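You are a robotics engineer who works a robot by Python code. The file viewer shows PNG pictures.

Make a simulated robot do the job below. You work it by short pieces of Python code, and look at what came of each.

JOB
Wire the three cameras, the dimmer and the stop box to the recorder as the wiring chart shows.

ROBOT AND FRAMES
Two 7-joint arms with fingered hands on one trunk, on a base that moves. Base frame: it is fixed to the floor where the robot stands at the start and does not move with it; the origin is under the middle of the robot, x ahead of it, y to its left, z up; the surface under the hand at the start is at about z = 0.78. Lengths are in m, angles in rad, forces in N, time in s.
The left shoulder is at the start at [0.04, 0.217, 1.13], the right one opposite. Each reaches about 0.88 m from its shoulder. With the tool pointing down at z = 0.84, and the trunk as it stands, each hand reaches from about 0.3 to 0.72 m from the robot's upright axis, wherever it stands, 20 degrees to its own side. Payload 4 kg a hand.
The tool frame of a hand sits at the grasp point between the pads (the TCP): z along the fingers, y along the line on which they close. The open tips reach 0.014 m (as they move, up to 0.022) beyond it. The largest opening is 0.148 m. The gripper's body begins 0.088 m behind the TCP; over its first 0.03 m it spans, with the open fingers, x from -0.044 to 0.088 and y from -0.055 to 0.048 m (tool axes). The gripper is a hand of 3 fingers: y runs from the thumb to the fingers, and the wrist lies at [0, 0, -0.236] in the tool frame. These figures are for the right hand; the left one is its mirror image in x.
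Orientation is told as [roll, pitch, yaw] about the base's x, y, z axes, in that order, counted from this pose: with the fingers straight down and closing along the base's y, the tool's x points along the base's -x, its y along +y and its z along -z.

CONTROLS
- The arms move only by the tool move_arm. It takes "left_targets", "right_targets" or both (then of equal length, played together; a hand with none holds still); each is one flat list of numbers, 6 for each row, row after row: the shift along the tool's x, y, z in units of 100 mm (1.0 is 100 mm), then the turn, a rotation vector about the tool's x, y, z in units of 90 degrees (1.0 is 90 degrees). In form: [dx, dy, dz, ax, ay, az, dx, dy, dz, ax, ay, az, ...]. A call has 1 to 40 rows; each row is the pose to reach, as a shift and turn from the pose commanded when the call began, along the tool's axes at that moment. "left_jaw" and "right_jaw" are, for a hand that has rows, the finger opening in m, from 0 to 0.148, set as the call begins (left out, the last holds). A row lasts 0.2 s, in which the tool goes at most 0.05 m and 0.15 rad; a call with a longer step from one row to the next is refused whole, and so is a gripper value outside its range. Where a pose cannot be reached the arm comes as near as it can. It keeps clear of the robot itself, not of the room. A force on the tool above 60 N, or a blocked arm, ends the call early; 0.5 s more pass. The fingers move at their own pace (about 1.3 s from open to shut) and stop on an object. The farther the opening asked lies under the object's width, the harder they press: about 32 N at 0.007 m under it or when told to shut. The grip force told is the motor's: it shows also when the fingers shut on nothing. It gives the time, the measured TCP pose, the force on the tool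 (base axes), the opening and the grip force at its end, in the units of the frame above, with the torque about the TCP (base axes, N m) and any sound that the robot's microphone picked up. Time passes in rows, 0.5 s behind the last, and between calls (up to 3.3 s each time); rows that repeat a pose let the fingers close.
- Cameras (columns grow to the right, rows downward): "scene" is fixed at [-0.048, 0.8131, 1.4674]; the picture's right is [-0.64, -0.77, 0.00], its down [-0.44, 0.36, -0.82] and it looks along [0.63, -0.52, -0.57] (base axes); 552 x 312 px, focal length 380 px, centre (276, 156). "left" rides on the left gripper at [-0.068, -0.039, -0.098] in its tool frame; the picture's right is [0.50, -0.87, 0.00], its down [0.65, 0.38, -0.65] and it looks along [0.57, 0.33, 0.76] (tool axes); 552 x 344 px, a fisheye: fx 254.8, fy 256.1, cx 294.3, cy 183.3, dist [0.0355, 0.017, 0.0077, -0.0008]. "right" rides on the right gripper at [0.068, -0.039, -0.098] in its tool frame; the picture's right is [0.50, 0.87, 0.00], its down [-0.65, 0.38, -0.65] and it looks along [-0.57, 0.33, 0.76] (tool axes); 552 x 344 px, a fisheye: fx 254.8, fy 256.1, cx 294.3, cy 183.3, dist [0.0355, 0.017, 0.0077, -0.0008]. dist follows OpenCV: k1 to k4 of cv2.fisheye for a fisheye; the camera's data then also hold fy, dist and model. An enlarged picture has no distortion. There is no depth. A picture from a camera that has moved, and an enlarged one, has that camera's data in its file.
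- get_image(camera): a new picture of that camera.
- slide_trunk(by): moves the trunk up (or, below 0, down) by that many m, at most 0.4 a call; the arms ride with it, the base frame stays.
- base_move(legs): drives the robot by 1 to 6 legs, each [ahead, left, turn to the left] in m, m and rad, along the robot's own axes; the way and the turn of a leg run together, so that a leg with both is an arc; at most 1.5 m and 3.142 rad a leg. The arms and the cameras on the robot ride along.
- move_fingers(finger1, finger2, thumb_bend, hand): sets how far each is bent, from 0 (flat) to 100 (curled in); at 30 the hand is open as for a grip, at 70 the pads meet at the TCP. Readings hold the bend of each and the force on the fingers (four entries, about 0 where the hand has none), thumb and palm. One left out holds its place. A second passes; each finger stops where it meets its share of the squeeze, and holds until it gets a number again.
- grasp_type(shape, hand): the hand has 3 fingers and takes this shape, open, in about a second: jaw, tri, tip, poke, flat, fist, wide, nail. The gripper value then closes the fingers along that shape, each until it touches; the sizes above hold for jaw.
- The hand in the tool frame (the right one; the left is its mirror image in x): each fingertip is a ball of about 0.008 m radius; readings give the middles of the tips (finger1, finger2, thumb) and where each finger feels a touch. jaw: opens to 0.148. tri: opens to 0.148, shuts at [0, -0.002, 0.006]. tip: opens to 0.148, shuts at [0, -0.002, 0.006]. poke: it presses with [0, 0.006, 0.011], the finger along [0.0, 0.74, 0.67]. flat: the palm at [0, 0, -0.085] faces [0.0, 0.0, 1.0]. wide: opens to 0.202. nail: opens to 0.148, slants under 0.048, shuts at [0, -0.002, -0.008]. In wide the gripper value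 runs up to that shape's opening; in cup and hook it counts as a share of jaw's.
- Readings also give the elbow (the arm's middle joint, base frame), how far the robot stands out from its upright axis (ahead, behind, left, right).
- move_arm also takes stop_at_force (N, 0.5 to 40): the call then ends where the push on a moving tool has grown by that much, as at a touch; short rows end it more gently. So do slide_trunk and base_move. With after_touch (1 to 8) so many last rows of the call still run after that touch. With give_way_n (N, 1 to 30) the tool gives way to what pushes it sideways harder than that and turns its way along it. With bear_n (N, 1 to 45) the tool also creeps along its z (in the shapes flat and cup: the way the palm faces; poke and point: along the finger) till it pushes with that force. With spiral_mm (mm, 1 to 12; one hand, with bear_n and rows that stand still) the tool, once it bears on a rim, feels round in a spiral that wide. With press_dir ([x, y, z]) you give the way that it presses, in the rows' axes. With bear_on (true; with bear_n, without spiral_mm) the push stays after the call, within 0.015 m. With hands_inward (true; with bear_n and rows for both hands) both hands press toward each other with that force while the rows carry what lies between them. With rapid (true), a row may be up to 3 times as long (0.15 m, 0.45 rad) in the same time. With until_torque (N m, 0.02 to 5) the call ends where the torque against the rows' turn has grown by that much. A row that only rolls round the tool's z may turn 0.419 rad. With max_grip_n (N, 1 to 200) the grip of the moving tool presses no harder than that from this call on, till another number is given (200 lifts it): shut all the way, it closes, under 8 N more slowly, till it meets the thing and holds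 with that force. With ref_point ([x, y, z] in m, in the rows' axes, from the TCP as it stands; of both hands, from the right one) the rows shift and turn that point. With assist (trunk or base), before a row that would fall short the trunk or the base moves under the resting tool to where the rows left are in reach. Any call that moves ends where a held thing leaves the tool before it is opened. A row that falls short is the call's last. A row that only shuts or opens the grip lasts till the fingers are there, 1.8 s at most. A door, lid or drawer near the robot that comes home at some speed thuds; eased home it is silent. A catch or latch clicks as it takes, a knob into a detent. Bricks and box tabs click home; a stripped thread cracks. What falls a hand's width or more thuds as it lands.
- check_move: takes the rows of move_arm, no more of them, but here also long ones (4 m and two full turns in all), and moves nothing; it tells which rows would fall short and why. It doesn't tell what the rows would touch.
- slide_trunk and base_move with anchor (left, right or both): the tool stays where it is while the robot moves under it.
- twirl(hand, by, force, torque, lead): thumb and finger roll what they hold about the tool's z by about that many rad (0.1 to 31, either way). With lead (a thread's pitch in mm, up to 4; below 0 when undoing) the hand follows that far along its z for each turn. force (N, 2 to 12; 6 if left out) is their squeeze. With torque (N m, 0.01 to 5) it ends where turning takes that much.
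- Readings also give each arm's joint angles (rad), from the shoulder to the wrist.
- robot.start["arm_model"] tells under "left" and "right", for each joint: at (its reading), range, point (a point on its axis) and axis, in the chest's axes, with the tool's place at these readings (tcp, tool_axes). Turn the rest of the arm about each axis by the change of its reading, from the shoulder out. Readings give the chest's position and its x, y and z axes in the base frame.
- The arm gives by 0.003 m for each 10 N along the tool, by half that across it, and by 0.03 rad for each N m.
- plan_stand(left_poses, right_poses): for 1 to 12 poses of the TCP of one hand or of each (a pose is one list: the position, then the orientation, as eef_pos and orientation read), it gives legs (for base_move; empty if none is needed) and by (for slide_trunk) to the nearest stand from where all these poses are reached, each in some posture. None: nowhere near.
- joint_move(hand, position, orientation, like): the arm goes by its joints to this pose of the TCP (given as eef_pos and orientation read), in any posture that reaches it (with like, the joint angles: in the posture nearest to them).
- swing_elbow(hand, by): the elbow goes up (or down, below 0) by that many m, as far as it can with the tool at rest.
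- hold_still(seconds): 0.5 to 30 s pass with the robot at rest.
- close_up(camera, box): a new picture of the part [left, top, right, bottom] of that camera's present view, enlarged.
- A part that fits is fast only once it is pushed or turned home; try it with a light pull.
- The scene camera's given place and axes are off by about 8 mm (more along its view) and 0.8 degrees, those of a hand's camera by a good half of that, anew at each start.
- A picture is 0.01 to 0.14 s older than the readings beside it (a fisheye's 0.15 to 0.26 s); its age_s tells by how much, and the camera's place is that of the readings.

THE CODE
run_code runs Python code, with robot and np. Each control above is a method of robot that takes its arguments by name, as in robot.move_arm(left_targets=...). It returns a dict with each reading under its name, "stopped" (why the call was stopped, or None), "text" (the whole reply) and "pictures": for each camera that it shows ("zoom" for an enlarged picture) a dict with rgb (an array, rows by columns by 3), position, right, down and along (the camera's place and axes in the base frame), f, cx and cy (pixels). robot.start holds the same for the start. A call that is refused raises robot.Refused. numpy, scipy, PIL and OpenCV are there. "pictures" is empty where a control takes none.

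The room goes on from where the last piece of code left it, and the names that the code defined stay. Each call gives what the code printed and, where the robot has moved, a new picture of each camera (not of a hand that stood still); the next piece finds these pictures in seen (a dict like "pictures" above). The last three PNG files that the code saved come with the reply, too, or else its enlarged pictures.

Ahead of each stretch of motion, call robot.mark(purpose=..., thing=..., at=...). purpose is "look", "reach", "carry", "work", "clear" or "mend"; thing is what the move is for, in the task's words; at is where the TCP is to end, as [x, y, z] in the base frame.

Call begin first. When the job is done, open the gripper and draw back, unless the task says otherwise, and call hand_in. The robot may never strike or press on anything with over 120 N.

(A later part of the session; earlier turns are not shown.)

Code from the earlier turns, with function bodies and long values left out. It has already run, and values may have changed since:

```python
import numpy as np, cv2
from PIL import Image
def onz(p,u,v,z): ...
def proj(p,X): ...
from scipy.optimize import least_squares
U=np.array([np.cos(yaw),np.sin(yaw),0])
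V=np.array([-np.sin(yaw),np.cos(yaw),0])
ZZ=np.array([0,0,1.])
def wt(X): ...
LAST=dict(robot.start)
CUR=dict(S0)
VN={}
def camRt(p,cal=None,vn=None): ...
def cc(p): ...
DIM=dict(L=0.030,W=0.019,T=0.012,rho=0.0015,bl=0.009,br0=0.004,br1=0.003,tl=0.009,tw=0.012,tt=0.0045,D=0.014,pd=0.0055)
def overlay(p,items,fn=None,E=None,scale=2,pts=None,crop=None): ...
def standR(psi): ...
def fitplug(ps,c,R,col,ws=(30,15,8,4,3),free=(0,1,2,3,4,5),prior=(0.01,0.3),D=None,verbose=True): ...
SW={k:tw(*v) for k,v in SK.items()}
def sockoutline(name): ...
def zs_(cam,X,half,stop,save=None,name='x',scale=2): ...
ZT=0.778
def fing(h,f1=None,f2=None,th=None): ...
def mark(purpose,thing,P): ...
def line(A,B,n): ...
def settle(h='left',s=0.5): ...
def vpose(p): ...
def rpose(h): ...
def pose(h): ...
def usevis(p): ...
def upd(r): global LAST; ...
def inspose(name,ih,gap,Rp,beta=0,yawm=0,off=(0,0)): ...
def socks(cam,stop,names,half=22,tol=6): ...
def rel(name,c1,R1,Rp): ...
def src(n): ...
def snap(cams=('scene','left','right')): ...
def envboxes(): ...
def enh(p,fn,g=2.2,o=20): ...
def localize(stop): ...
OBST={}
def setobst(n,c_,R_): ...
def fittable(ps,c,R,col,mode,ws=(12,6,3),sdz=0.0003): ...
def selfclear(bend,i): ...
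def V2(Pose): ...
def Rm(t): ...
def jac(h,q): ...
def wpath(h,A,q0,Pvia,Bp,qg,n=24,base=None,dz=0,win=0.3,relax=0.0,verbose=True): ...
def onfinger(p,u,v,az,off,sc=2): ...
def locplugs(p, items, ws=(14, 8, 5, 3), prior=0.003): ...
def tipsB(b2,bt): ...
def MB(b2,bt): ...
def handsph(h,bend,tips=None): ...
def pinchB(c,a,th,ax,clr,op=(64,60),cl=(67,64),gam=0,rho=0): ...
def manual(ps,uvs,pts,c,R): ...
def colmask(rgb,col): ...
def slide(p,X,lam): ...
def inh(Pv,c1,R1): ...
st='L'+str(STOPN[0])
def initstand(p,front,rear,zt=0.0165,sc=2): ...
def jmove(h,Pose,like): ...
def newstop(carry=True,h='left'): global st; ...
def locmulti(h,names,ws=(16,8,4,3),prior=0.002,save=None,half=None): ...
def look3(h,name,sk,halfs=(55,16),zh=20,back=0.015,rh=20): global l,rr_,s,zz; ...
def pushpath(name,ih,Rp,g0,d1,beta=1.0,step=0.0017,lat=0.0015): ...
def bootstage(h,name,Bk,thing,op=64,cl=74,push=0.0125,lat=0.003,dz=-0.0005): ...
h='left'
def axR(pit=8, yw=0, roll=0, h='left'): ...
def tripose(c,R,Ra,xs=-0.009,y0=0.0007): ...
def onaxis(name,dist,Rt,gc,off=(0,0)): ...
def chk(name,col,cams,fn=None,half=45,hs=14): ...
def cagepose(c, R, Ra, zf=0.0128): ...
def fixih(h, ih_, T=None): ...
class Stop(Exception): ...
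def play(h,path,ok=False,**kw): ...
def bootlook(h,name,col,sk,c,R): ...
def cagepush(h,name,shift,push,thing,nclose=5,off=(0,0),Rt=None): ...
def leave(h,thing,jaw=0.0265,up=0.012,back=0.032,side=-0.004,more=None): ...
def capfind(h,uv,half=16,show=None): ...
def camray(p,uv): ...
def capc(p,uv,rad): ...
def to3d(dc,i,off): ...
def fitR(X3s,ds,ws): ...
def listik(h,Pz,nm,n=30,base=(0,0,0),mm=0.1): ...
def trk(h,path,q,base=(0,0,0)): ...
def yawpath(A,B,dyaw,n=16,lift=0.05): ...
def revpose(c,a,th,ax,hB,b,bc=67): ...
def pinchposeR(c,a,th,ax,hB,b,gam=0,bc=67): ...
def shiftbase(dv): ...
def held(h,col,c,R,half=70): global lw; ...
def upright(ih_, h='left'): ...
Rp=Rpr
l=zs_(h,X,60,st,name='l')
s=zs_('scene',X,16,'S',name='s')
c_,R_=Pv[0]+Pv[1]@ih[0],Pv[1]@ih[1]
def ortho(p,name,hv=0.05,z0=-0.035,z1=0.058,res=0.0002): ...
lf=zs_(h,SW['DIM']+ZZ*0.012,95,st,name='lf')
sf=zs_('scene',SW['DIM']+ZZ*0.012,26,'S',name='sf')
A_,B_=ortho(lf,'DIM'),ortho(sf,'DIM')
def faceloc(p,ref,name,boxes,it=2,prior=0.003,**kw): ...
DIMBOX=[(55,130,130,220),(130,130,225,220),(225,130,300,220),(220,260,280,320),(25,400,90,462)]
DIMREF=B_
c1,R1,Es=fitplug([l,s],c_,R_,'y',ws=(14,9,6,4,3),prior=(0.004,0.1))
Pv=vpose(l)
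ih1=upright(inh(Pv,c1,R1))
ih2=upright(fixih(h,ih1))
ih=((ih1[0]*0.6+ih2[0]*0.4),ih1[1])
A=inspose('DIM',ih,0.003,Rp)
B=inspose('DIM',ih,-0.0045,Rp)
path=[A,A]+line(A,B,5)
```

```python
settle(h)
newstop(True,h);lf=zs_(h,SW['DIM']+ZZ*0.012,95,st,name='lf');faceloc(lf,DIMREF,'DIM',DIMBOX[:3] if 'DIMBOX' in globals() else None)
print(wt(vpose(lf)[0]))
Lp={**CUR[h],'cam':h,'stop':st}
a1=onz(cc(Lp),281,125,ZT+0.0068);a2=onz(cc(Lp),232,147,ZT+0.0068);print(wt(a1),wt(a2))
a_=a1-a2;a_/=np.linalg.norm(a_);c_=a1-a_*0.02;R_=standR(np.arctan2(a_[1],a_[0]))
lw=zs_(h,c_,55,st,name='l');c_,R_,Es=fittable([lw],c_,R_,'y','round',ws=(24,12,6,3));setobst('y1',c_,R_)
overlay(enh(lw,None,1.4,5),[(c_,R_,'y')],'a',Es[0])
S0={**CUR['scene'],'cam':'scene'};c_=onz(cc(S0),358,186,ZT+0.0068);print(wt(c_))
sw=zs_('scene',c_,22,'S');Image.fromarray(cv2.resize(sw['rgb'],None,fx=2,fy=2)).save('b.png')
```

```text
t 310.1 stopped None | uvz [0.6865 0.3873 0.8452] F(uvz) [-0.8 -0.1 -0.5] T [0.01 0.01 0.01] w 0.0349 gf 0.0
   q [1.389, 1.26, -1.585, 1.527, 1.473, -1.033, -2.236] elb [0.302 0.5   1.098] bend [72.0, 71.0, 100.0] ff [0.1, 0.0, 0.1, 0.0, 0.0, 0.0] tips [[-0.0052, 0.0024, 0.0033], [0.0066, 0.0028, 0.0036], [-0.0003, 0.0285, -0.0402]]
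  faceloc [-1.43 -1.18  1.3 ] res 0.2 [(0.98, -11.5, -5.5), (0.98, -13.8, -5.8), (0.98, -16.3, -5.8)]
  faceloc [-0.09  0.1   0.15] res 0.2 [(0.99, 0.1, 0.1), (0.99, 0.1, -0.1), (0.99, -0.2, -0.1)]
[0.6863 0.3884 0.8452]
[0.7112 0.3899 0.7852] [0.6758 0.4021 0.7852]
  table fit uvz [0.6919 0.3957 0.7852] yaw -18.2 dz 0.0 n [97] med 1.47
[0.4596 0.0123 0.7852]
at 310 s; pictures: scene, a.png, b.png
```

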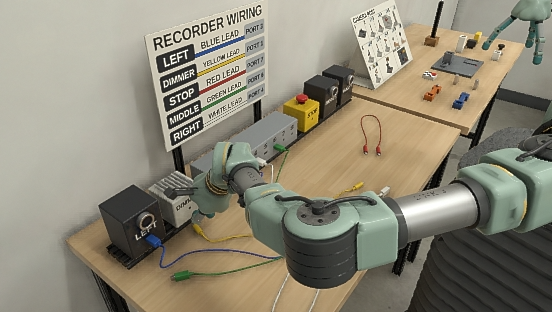

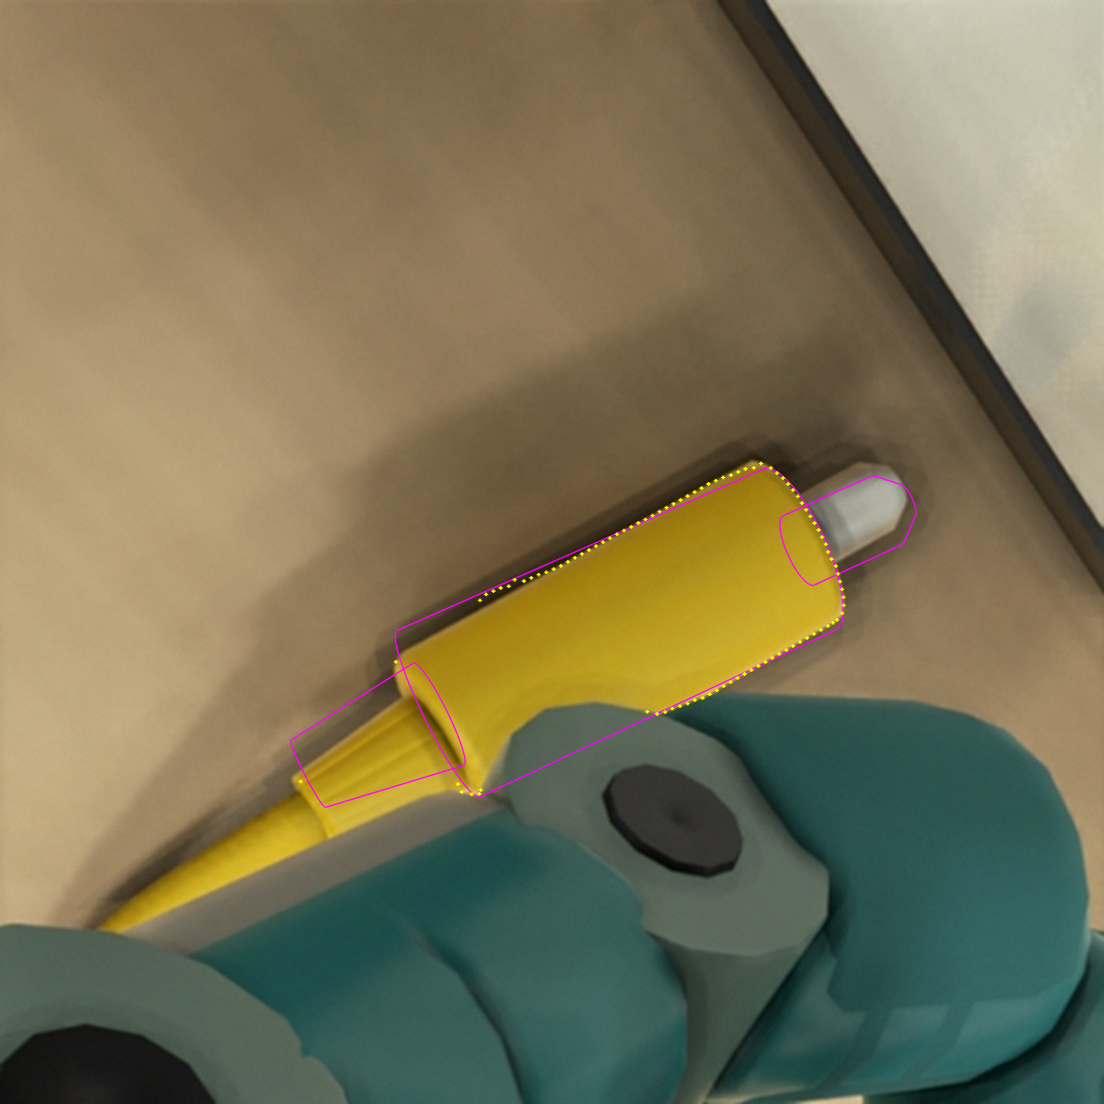

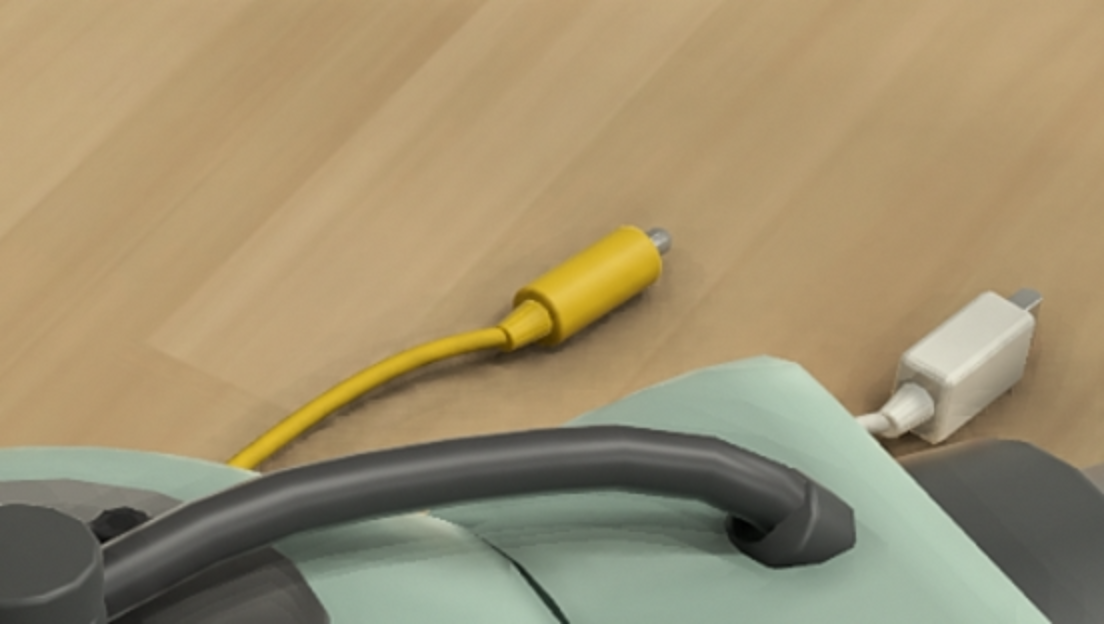

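```python
import time
snap()
from PIL import Image
ims=[Image.fromarray(CUR[k]['rgb']).resize((1104,int(CUR[k]['rgb'].shape[0]*2)),Image.LANCZOS) for k in ('scene','left')]
ims[0].save('s.png');ims[1].save('l.png')
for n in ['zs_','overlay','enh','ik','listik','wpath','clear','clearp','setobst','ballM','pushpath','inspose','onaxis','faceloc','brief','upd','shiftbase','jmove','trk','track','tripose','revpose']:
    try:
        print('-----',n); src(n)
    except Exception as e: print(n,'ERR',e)
print(LAST.keys())
```

```text
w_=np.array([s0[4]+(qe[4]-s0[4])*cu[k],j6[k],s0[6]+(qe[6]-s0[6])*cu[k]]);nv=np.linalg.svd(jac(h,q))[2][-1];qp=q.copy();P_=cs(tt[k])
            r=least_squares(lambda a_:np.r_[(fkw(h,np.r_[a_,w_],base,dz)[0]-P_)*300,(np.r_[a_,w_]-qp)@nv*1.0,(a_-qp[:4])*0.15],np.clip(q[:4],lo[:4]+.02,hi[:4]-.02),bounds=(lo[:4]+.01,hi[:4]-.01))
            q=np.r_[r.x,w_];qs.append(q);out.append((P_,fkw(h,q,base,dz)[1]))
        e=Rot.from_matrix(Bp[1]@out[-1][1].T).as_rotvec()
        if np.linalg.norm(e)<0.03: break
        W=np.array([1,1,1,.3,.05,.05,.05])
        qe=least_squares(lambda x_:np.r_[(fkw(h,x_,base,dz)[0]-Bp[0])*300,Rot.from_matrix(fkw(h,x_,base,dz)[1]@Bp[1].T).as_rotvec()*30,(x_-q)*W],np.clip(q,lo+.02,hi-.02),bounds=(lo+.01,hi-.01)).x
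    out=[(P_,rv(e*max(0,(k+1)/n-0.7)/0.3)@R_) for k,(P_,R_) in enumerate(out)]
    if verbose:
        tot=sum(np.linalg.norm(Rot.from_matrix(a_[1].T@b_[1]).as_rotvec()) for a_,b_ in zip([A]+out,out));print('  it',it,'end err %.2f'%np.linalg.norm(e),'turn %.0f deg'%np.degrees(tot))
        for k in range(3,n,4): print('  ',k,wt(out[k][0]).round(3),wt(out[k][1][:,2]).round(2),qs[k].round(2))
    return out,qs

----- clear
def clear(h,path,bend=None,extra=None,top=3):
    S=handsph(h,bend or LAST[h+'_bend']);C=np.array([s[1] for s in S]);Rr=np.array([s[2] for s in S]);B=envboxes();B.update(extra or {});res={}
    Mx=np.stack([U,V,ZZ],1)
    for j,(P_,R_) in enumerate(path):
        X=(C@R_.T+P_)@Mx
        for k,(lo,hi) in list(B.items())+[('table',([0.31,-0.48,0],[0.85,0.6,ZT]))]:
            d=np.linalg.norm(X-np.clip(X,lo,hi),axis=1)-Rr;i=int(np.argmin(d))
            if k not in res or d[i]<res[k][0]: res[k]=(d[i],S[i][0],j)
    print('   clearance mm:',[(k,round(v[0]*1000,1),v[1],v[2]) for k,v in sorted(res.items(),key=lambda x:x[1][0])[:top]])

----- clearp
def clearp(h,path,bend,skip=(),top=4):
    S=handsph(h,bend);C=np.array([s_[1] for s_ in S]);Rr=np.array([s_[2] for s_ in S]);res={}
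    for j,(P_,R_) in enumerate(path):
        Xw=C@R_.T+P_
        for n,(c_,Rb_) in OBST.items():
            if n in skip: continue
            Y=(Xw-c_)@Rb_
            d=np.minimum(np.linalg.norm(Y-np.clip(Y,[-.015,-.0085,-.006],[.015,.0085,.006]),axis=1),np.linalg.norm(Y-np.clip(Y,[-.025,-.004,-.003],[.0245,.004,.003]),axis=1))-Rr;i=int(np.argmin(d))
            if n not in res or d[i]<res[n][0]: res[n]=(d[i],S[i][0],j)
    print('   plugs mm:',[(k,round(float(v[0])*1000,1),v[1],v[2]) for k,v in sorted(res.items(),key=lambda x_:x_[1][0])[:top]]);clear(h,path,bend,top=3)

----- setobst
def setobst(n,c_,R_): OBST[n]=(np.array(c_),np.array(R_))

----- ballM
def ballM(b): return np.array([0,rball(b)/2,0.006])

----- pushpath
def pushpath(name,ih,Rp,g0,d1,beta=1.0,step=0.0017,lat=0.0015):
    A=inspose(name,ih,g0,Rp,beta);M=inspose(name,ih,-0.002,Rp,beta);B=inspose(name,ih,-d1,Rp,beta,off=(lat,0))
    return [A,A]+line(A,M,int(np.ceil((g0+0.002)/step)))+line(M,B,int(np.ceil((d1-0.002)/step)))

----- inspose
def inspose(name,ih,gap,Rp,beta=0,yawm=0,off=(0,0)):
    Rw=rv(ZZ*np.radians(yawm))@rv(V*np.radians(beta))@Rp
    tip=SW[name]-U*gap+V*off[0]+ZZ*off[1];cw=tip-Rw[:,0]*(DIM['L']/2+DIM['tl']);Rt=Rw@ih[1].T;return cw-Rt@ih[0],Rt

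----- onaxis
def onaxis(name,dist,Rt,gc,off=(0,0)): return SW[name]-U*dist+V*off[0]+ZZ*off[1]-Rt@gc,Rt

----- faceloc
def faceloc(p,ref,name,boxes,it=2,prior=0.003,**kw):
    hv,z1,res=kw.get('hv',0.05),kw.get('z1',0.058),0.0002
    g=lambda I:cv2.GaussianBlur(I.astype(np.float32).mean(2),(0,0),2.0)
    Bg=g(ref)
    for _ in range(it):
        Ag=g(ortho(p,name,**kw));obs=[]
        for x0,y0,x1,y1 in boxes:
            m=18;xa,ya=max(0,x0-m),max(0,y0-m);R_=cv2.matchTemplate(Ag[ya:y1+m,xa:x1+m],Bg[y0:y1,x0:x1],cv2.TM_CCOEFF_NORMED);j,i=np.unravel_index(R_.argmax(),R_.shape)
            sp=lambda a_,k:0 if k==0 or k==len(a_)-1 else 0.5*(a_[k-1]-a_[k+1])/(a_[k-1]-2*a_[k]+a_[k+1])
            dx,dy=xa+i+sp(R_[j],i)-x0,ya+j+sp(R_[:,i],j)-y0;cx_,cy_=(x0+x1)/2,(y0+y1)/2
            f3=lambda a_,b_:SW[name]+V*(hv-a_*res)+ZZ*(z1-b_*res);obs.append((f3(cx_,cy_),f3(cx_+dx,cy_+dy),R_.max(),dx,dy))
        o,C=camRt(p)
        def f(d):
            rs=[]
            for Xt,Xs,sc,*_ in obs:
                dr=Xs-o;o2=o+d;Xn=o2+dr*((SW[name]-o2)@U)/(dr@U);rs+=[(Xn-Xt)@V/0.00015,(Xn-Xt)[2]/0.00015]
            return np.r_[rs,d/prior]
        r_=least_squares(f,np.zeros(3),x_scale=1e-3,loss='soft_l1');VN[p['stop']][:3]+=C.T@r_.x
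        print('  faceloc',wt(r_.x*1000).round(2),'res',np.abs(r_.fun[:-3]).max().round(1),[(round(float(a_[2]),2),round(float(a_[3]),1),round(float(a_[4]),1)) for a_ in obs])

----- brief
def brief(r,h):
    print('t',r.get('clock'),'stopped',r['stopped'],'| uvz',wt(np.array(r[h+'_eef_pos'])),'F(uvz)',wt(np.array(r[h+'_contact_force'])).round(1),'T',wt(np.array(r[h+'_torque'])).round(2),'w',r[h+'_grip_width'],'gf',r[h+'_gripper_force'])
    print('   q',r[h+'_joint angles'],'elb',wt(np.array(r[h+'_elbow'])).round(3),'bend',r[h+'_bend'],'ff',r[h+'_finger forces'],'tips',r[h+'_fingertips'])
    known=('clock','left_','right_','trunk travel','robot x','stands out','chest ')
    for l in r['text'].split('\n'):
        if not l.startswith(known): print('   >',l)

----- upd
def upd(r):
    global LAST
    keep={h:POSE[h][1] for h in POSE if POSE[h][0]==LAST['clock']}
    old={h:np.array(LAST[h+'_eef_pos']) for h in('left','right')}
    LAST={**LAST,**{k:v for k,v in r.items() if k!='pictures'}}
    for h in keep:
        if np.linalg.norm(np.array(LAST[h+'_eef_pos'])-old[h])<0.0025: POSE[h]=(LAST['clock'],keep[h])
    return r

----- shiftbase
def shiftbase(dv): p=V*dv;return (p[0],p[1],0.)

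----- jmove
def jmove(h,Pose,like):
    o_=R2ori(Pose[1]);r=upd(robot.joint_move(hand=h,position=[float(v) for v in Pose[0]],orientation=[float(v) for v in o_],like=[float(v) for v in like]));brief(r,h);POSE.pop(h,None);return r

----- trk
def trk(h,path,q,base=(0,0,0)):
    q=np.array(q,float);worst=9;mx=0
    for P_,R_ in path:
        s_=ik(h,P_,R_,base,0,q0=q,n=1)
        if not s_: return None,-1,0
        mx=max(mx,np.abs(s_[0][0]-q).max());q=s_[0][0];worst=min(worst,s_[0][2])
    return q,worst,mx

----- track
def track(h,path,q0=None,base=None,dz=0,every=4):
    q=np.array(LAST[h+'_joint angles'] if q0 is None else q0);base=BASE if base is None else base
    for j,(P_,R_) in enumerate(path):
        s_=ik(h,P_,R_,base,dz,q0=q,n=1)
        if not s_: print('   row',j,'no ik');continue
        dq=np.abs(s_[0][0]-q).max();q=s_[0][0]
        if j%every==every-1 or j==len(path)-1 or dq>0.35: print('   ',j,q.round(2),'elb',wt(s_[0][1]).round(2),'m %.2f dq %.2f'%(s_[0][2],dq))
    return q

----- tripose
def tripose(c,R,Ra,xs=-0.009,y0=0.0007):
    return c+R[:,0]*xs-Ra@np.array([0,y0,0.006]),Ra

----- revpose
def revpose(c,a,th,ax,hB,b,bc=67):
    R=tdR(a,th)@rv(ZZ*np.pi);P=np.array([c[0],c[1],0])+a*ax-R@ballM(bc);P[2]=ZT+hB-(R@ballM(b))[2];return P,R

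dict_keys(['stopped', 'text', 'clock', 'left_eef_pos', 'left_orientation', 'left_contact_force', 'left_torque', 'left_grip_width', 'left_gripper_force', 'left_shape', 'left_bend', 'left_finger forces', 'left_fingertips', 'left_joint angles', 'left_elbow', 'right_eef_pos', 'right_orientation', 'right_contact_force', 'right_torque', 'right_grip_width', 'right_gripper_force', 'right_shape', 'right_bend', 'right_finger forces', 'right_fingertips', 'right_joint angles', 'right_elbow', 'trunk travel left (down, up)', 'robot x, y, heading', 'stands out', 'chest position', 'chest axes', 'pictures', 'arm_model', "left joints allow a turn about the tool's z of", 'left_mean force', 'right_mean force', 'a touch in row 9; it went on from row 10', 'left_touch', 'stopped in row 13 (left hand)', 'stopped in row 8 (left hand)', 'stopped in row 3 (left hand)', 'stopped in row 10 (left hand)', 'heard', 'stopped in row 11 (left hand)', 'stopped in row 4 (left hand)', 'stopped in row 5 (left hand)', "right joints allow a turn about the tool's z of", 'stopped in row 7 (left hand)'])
at 310 s; pictures: s.png, l.png
```

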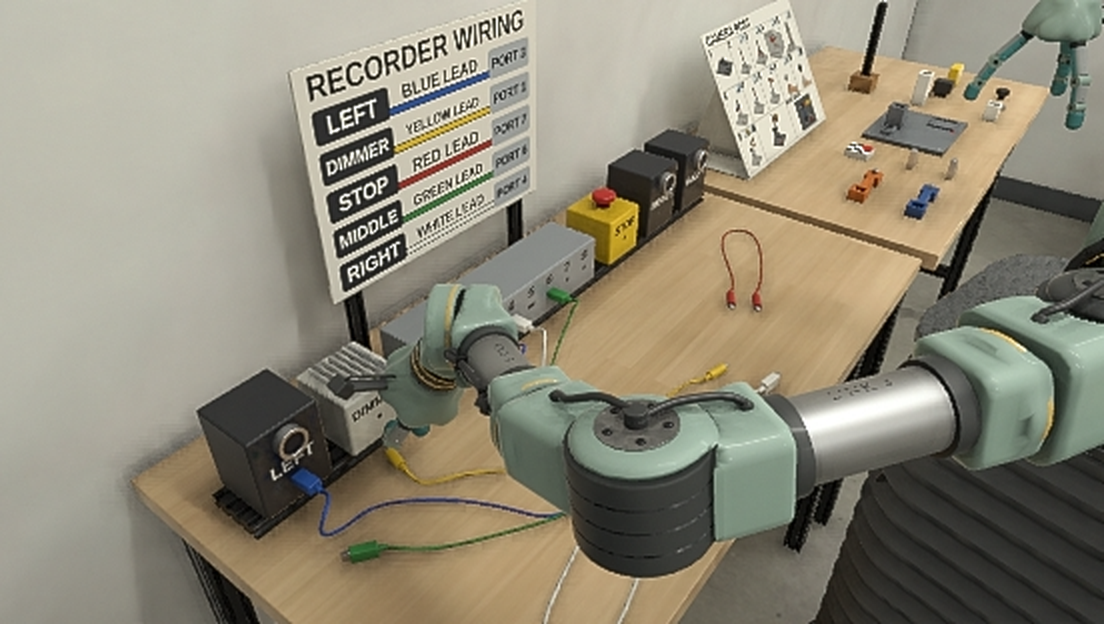

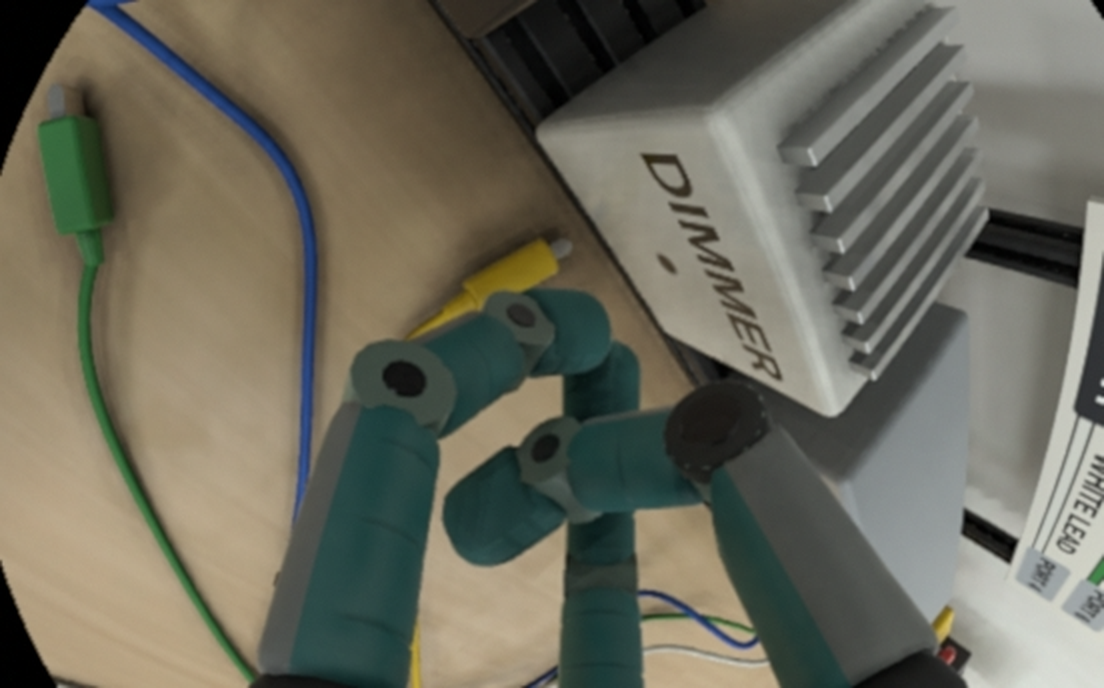

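```python
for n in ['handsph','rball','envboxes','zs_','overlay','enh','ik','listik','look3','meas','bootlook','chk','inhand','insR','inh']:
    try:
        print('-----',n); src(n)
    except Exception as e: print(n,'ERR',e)
print(envboxes());print(DIM)
print(LAST['text'])
```

```text
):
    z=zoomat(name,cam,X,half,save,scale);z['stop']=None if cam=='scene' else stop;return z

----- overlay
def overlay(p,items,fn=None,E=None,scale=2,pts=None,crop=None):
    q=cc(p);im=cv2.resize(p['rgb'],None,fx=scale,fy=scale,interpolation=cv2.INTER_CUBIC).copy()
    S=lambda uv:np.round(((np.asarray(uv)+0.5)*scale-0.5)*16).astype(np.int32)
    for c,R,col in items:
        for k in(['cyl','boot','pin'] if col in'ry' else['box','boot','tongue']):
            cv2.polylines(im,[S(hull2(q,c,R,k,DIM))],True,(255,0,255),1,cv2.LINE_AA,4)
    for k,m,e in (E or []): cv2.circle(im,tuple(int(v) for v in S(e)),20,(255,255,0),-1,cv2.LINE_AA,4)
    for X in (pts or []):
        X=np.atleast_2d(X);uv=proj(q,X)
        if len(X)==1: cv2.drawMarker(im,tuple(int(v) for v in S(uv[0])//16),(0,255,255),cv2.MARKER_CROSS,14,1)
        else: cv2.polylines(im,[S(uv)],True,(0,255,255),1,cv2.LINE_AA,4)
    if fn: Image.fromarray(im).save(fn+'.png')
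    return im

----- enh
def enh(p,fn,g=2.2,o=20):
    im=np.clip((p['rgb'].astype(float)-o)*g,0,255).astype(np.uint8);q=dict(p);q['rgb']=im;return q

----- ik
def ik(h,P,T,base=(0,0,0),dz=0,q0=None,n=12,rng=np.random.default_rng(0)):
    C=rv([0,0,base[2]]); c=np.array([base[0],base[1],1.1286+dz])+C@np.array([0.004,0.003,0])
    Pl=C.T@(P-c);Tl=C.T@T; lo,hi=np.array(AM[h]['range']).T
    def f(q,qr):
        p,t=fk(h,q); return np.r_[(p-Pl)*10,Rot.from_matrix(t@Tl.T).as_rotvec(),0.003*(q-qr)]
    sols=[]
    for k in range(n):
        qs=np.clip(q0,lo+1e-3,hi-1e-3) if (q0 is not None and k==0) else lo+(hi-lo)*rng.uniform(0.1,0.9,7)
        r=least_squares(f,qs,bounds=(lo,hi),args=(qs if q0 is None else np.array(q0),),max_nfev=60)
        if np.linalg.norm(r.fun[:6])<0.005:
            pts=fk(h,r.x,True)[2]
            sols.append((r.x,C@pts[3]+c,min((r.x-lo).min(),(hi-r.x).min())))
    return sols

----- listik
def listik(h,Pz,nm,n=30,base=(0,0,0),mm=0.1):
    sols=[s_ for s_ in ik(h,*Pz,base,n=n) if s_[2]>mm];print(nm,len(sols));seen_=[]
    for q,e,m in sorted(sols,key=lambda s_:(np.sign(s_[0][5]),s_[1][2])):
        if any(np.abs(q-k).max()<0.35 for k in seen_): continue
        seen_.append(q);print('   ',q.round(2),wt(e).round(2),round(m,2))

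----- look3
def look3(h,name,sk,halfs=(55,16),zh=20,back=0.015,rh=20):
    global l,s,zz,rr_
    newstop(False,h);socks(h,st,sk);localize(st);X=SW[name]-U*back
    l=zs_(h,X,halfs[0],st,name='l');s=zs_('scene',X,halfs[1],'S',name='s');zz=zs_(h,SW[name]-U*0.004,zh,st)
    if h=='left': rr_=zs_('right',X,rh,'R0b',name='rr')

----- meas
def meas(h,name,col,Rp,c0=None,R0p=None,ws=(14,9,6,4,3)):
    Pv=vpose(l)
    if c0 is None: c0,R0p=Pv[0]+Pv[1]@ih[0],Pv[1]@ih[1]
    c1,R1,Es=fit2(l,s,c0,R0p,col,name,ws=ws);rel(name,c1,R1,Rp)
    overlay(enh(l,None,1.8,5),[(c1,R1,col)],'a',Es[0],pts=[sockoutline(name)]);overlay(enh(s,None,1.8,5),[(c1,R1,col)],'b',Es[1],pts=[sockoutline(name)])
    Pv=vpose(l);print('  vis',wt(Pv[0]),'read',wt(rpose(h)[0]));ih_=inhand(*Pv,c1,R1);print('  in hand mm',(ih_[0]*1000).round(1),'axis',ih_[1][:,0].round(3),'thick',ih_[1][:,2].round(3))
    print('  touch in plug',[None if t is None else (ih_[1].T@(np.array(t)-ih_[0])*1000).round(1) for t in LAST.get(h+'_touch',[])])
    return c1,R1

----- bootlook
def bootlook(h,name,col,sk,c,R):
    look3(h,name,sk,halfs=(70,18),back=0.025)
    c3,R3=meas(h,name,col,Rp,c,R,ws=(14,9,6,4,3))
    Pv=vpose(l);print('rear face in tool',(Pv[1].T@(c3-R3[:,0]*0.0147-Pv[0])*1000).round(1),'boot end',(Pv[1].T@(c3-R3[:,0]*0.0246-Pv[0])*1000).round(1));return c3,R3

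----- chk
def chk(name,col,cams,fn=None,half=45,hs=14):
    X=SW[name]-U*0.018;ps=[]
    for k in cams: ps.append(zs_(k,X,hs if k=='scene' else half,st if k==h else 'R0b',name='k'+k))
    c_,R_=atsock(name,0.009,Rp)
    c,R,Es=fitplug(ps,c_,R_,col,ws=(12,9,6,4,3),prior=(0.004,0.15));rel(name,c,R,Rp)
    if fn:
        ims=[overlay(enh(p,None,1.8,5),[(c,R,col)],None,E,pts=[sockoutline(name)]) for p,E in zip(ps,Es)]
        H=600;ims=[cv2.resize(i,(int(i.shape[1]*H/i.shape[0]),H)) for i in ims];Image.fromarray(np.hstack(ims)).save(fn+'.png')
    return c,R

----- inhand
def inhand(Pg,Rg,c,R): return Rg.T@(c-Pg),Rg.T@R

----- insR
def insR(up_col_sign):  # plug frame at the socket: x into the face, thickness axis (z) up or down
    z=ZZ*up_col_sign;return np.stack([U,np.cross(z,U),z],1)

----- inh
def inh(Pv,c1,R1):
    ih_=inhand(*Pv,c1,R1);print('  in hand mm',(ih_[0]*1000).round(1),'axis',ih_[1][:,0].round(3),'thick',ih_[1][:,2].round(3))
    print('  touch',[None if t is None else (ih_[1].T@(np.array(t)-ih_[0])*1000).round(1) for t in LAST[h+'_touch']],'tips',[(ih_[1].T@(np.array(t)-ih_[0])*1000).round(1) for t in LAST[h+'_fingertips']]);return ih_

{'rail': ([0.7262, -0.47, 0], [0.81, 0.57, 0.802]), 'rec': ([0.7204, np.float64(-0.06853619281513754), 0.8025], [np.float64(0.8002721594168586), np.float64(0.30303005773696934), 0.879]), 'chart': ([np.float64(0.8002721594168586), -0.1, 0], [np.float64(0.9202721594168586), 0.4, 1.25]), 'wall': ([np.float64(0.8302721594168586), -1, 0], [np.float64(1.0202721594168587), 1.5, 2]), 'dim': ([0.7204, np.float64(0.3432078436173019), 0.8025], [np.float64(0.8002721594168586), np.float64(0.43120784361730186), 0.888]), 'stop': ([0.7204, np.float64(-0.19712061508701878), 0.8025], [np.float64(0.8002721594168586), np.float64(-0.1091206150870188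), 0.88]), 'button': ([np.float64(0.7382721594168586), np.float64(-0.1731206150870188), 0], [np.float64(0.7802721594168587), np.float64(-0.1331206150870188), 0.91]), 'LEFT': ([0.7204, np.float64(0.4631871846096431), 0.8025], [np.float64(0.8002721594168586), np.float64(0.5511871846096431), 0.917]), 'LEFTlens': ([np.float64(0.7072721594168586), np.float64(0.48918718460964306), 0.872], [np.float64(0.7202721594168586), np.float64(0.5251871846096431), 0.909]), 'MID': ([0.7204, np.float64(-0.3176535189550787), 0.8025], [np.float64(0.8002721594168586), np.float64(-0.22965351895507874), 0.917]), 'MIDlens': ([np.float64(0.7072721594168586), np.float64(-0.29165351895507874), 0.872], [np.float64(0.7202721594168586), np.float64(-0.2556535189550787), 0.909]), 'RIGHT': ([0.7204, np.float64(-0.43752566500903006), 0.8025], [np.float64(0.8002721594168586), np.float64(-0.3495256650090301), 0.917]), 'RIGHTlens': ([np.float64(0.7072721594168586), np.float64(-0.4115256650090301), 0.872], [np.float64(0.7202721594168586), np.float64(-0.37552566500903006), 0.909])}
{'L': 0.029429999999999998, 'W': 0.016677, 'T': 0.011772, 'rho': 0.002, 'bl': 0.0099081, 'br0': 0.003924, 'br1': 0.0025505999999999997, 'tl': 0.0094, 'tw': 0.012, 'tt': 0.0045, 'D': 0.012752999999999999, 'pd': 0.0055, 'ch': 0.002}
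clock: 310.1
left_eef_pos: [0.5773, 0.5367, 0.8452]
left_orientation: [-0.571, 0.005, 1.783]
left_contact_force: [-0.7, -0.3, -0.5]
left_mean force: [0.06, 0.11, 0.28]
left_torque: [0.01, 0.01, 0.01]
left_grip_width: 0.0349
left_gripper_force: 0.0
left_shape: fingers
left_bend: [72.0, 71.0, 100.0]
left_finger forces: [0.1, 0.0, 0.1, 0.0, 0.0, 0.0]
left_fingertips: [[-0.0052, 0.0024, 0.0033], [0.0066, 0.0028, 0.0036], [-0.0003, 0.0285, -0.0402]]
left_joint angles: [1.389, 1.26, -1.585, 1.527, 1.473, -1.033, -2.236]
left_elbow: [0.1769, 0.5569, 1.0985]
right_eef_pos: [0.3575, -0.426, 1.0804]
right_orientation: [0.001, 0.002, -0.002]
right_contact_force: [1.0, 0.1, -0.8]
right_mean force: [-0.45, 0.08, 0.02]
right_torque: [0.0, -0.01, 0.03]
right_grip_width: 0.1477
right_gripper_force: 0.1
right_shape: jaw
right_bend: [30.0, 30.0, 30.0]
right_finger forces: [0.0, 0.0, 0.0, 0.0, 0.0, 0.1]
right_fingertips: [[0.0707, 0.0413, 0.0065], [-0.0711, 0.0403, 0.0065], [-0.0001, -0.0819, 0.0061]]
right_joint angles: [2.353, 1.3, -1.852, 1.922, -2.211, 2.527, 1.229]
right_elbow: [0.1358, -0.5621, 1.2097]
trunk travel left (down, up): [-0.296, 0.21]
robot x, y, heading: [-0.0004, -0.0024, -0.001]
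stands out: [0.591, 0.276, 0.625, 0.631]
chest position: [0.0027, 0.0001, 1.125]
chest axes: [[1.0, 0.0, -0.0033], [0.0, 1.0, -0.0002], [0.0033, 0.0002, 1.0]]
at 310 s; pictures: none, as the robot has not moved
```

```python
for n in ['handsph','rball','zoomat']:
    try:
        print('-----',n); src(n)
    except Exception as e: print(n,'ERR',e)
for b in (30,50,60,65,70,80,100):
    print(b,[(s_[0],(np.array(s_[1])*1000).round(1).tolist(),round(s_[2]*1000,1)) for s_ in handsph('left',[b,b,b]) if s_[0].startswith('th')][::2])
print(OBST)
z=robot.close_up(camera='left',box=[190,120,360,300])['pictures']['zoom'];Image.fromarray(z['rgb']).save('a.png')
Image.fromarray(CUR['right']['rgb']).resize((1104,688),Image.LANCZOS).save('b.png')
```

```text
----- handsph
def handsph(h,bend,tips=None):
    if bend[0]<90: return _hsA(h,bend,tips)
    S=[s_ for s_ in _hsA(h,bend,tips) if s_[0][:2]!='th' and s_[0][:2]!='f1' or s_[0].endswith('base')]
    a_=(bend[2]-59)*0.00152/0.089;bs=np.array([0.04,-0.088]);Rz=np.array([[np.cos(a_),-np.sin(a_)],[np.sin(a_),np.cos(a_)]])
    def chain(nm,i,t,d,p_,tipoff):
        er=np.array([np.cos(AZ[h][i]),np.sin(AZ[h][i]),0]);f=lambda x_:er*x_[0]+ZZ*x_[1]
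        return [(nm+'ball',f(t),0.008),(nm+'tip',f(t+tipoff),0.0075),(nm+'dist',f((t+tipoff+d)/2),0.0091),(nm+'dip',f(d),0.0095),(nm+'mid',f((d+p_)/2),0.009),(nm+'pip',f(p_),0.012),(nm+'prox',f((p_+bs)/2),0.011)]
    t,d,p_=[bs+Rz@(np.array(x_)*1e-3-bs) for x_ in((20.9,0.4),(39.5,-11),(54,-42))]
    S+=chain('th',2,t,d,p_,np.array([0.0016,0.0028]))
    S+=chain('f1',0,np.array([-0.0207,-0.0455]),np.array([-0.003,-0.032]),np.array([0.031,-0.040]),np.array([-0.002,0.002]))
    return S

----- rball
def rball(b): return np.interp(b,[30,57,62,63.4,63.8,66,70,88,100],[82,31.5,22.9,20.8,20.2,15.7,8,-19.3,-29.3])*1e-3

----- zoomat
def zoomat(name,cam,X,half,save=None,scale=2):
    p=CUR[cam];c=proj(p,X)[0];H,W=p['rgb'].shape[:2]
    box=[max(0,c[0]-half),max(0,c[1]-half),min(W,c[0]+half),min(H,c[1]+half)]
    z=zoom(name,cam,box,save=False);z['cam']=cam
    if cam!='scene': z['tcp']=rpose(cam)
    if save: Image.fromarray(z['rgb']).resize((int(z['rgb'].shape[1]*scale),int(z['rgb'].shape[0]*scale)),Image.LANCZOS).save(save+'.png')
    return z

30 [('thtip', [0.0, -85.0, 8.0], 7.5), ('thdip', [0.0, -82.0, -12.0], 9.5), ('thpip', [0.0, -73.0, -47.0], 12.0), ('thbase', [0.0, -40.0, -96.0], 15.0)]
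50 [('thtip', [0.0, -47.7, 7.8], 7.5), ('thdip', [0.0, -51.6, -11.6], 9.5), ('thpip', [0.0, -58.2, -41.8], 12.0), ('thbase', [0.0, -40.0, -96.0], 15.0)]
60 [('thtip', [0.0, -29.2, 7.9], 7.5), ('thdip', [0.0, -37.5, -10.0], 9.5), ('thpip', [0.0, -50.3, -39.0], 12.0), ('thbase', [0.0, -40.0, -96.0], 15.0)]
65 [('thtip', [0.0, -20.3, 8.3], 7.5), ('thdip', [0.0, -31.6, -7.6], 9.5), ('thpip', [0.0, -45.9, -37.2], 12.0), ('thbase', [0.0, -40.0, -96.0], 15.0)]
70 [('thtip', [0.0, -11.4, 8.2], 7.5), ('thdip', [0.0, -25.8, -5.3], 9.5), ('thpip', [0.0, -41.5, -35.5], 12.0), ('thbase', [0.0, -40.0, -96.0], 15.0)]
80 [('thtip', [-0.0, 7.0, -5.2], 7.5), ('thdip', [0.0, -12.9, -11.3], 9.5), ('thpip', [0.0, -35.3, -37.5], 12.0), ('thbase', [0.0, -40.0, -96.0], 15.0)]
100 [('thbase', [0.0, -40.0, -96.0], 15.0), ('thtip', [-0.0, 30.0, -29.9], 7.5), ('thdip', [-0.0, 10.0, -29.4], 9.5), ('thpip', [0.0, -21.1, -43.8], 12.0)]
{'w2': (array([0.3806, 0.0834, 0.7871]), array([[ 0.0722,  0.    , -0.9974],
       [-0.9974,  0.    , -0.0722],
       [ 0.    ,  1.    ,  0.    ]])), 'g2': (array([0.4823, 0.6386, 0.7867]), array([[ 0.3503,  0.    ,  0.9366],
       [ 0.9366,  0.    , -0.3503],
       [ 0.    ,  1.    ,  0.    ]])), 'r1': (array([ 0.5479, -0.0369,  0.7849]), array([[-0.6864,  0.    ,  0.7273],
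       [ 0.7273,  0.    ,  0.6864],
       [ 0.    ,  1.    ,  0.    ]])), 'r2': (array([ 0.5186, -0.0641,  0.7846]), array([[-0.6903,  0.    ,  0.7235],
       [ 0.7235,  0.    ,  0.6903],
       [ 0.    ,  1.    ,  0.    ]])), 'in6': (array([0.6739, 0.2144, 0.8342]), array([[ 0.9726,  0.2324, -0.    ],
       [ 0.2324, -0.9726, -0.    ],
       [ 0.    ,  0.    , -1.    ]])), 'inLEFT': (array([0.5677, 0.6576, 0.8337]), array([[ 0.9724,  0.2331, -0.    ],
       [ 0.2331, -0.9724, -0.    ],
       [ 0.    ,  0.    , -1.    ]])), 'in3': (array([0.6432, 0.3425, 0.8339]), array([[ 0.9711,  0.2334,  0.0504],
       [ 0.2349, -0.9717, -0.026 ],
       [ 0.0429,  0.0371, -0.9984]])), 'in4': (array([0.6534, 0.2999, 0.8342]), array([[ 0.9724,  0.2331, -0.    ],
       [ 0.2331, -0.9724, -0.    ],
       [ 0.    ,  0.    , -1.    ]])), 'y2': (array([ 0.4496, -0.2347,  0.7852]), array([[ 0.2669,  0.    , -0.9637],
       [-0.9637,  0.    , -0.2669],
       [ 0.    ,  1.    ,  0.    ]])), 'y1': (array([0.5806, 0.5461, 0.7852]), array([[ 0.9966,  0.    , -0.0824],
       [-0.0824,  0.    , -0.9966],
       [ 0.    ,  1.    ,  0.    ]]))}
at 310 s; pictures: a.png, b.png
```

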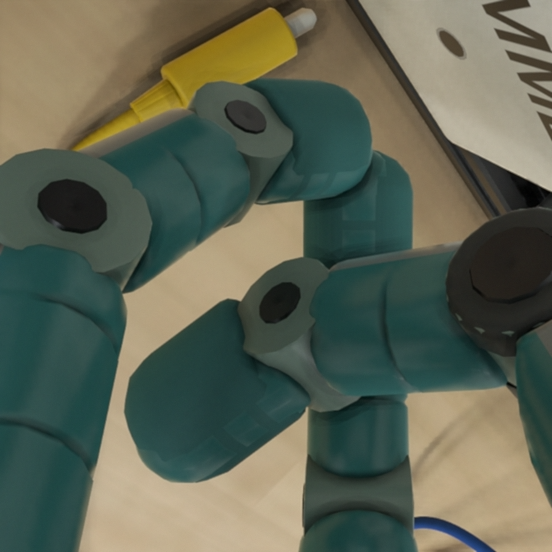

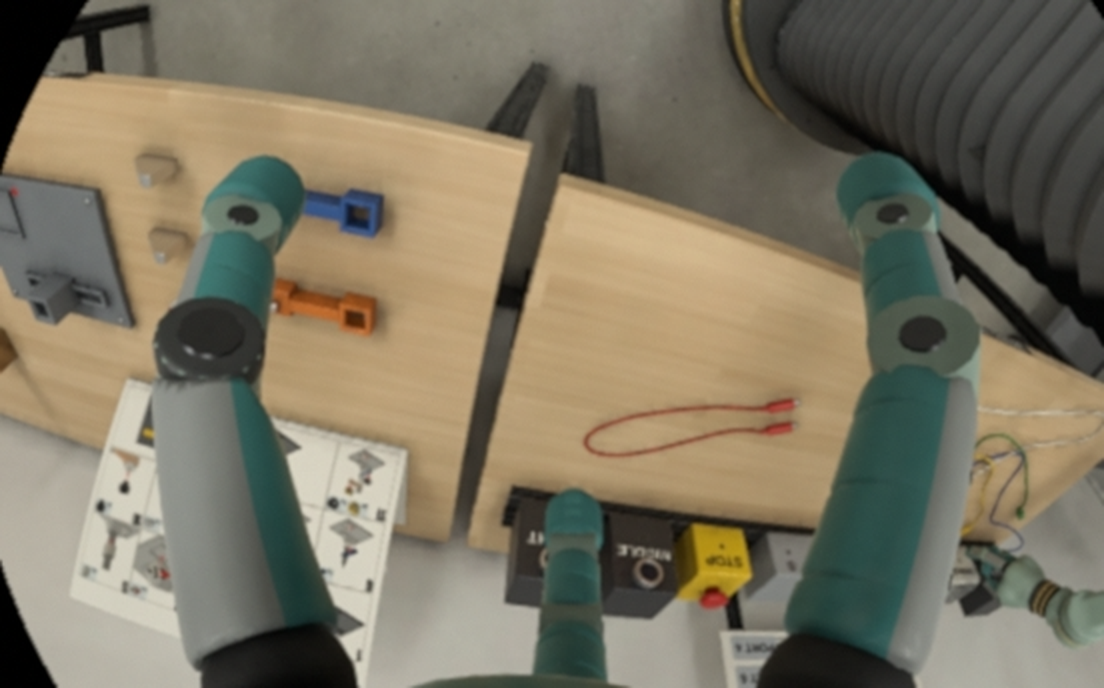

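```python
PR,RR_=pose('right')
mark('look','fingertips in the nail shape, for the round plugs',PR)
r=upd(robot.grasp_type(shape='nail',hand='right'));print(r['right_fingertips'],r['right_bend'],r['right_grip_width'])
r=play('right',[(PR,RR_)]*3,right_jaw=0.016);print(r['text'])
snap(('right',));NAILP=CUR['right'];NAILT=r['right_fingertips']
Image.fromarray(CUR['right']['rgb']).resize((1104,688),Image.LANCZOS).save('b.png')
z=robot.close_up(camera='right',box=[190,110,370,290])['pictures']['zoom'];NAILZ=z;Image.fromarray(z['rgb']).resize((1000,1000),Image.LANCZOS).save('a.png')
```

```text
[[0.0707, 0.0413, 0.0065], [-0.0711, 0.0403, 0.0065], [-0.0001, -0.0819, 0.0061]] [30.0, 30.0, 30.0] 0.1477
t 314.9 stopped None | uvz [ 0.2484 -0.4983  1.0807] F(uvz) [-0.  -0.1 -1.1] T [ 0.01 -0.01  0.  ] w 0.0163 gf 0.0
   q [2.354, 1.302, -1.854, 1.92, -2.215, 2.529, 1.223] elb [ 0.001 -0.58   1.208] bend [71.0, 71.0, 59.0] ff [0.0, 0.1, 0.1, 0.0, 0.2, 0.0] tips [[0.0145, 0.0079, -0.0079], [-0.014, 0.0077, -0.0083], [0.0003, -0.0168, -0.008]]
   > right joints allow a turn about the tool's z of: [1.92, -4.363]
   err mm(uvz) [ 0.  -0.7  0.3] deg [ 0.   -0.11 -0.06] rows 3
clock: 314.9
left_eef_pos: [0.5773, 0.5367, 0.8452]
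left_orientation: [-0.571, 0.005, 1.783]
left_contact_force: [-0.8, -0.2, -0.6]
left_mean force: [0.03, 0.03, 0.16]
left_torque: [-0.02, -0.02, 0.01]
left_grip_width: 0.0346
left_gripper_force: 0.1
left_shape: fingers
left_bend: [72.0, 71.0, 100.0]
left_finger forces: [0.0, 0.1, 0.2, 0.0, 0.0, 0.0]
left_fingertips: [[-0.0052, 0.0024, 0.0033], [0.0066, 0.0028, 0.0036], [-0.0002, 0.0277, -0.0395]]
left_joint angles: [1.389, 1.26, -1.585, 1.527, 1.473, -1.033, -2.236]
left_elbow: [0.1769, 0.5569, 1.0985]
right_eef_pos: [0.3577, -0.4267, 1.0807]
right_orientation: [0.001, 0.0, -0.001]
right_contact_force: [0.0, -0.1, -1.1]
right_mean force: [0.01, -0.03, 0.03]
right_torque: [0.01, -0.01, 0.0]
right_grip_width: 0.0163
right_gripper_force: 0.0
right_shape: nail
right_bend: [71.0, 71.0, 59.0]
right_finger forces: [0.0, 0.1, 0.1, 0.0, 0.2, 0.0]
right_fingertips: [[0.0145, 0.0079, -0.0079], [-0.014, 0.0077, -0.0083], [0.0003, -0.0168, -0.008]]
right_joint angles: [2.354, 1.302, -1.854, 1.92, -2.215, 2.529, 1.223]
right_elbow: [0.1358, -0.5635, 1.2076]
right joints allow a turn about the tool's z of: [1.92, -4.363]
trunk travel left (down, up): [-0.296, 0.21]
robot x, y, heading: [-0.0004, -0.0024, -0.001]
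stands out: [0.591, 0.276, 0.625, 0.631]
chest position: [0.0027, 0.0001, 1.125]
chest axes: [[1.0, 0.0, -0.0033], [0.0, 1.0, -0.0002], [0.0033, 0.0002, 1.0]]
at 315 s; pictures: scene, right, b.png, a.png
```

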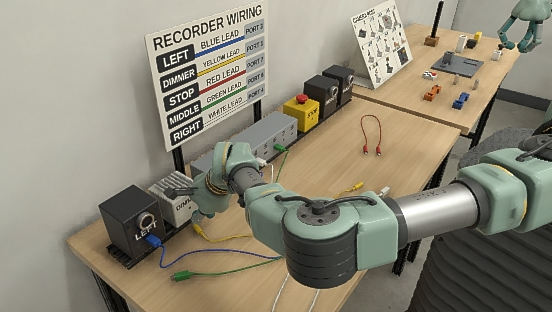

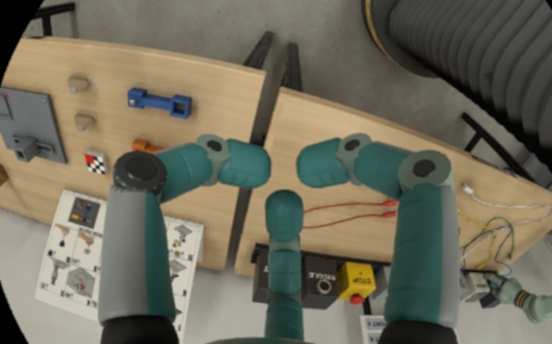

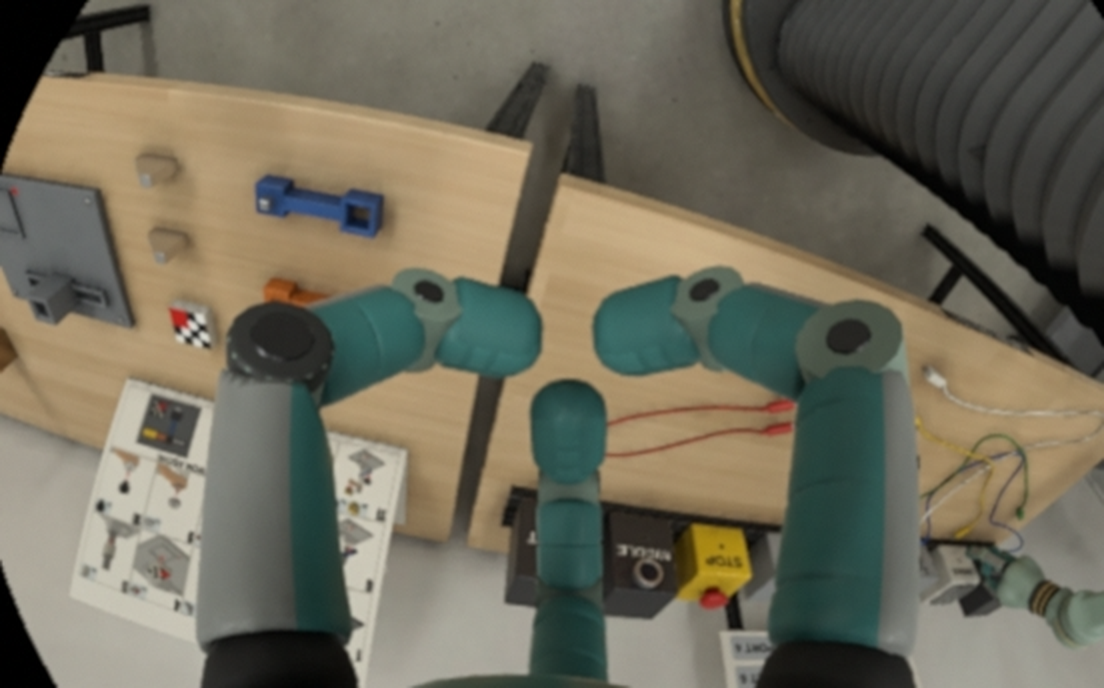

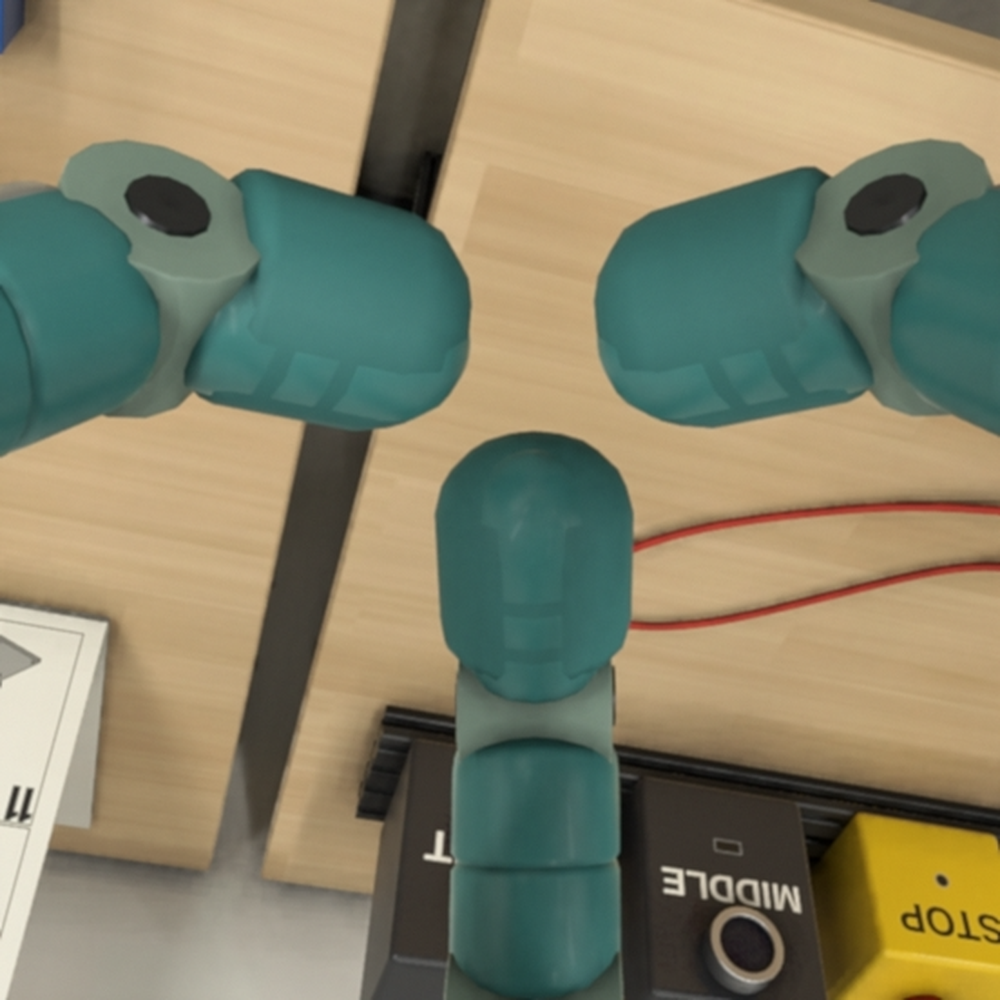

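```python
r=fing('right',f1=67,th=0)
snap(('right',));Image.fromarray(CUR['right']['rgb']).resize((1104,688),Image.LANCZOS).save('b.png')
```

```text
t 316.3 stopped None | uvz [ 0.2483 -0.4984  1.0806] F(uvz) [0.1 0.3 0.4] T [ 0.01  0.02 -0.01] w 0.1055 gf 0.2
   q [2.354, 1.304, -1.855, 1.92, -2.215, 2.529, 1.223] elb [ 0.001 -0.58   1.208] bend [68.0, 71.0, 1.0] ff [0.0, 0.0, 0.0, 0.0, 0.0, 0.1] tips [[0.0113, 0.0061, 0.0046], [-0.014, 0.0077, -0.0083], [0.0007, -0.1113, -0.0142]]
at 316 s; pictures: scene, right, b.png
```

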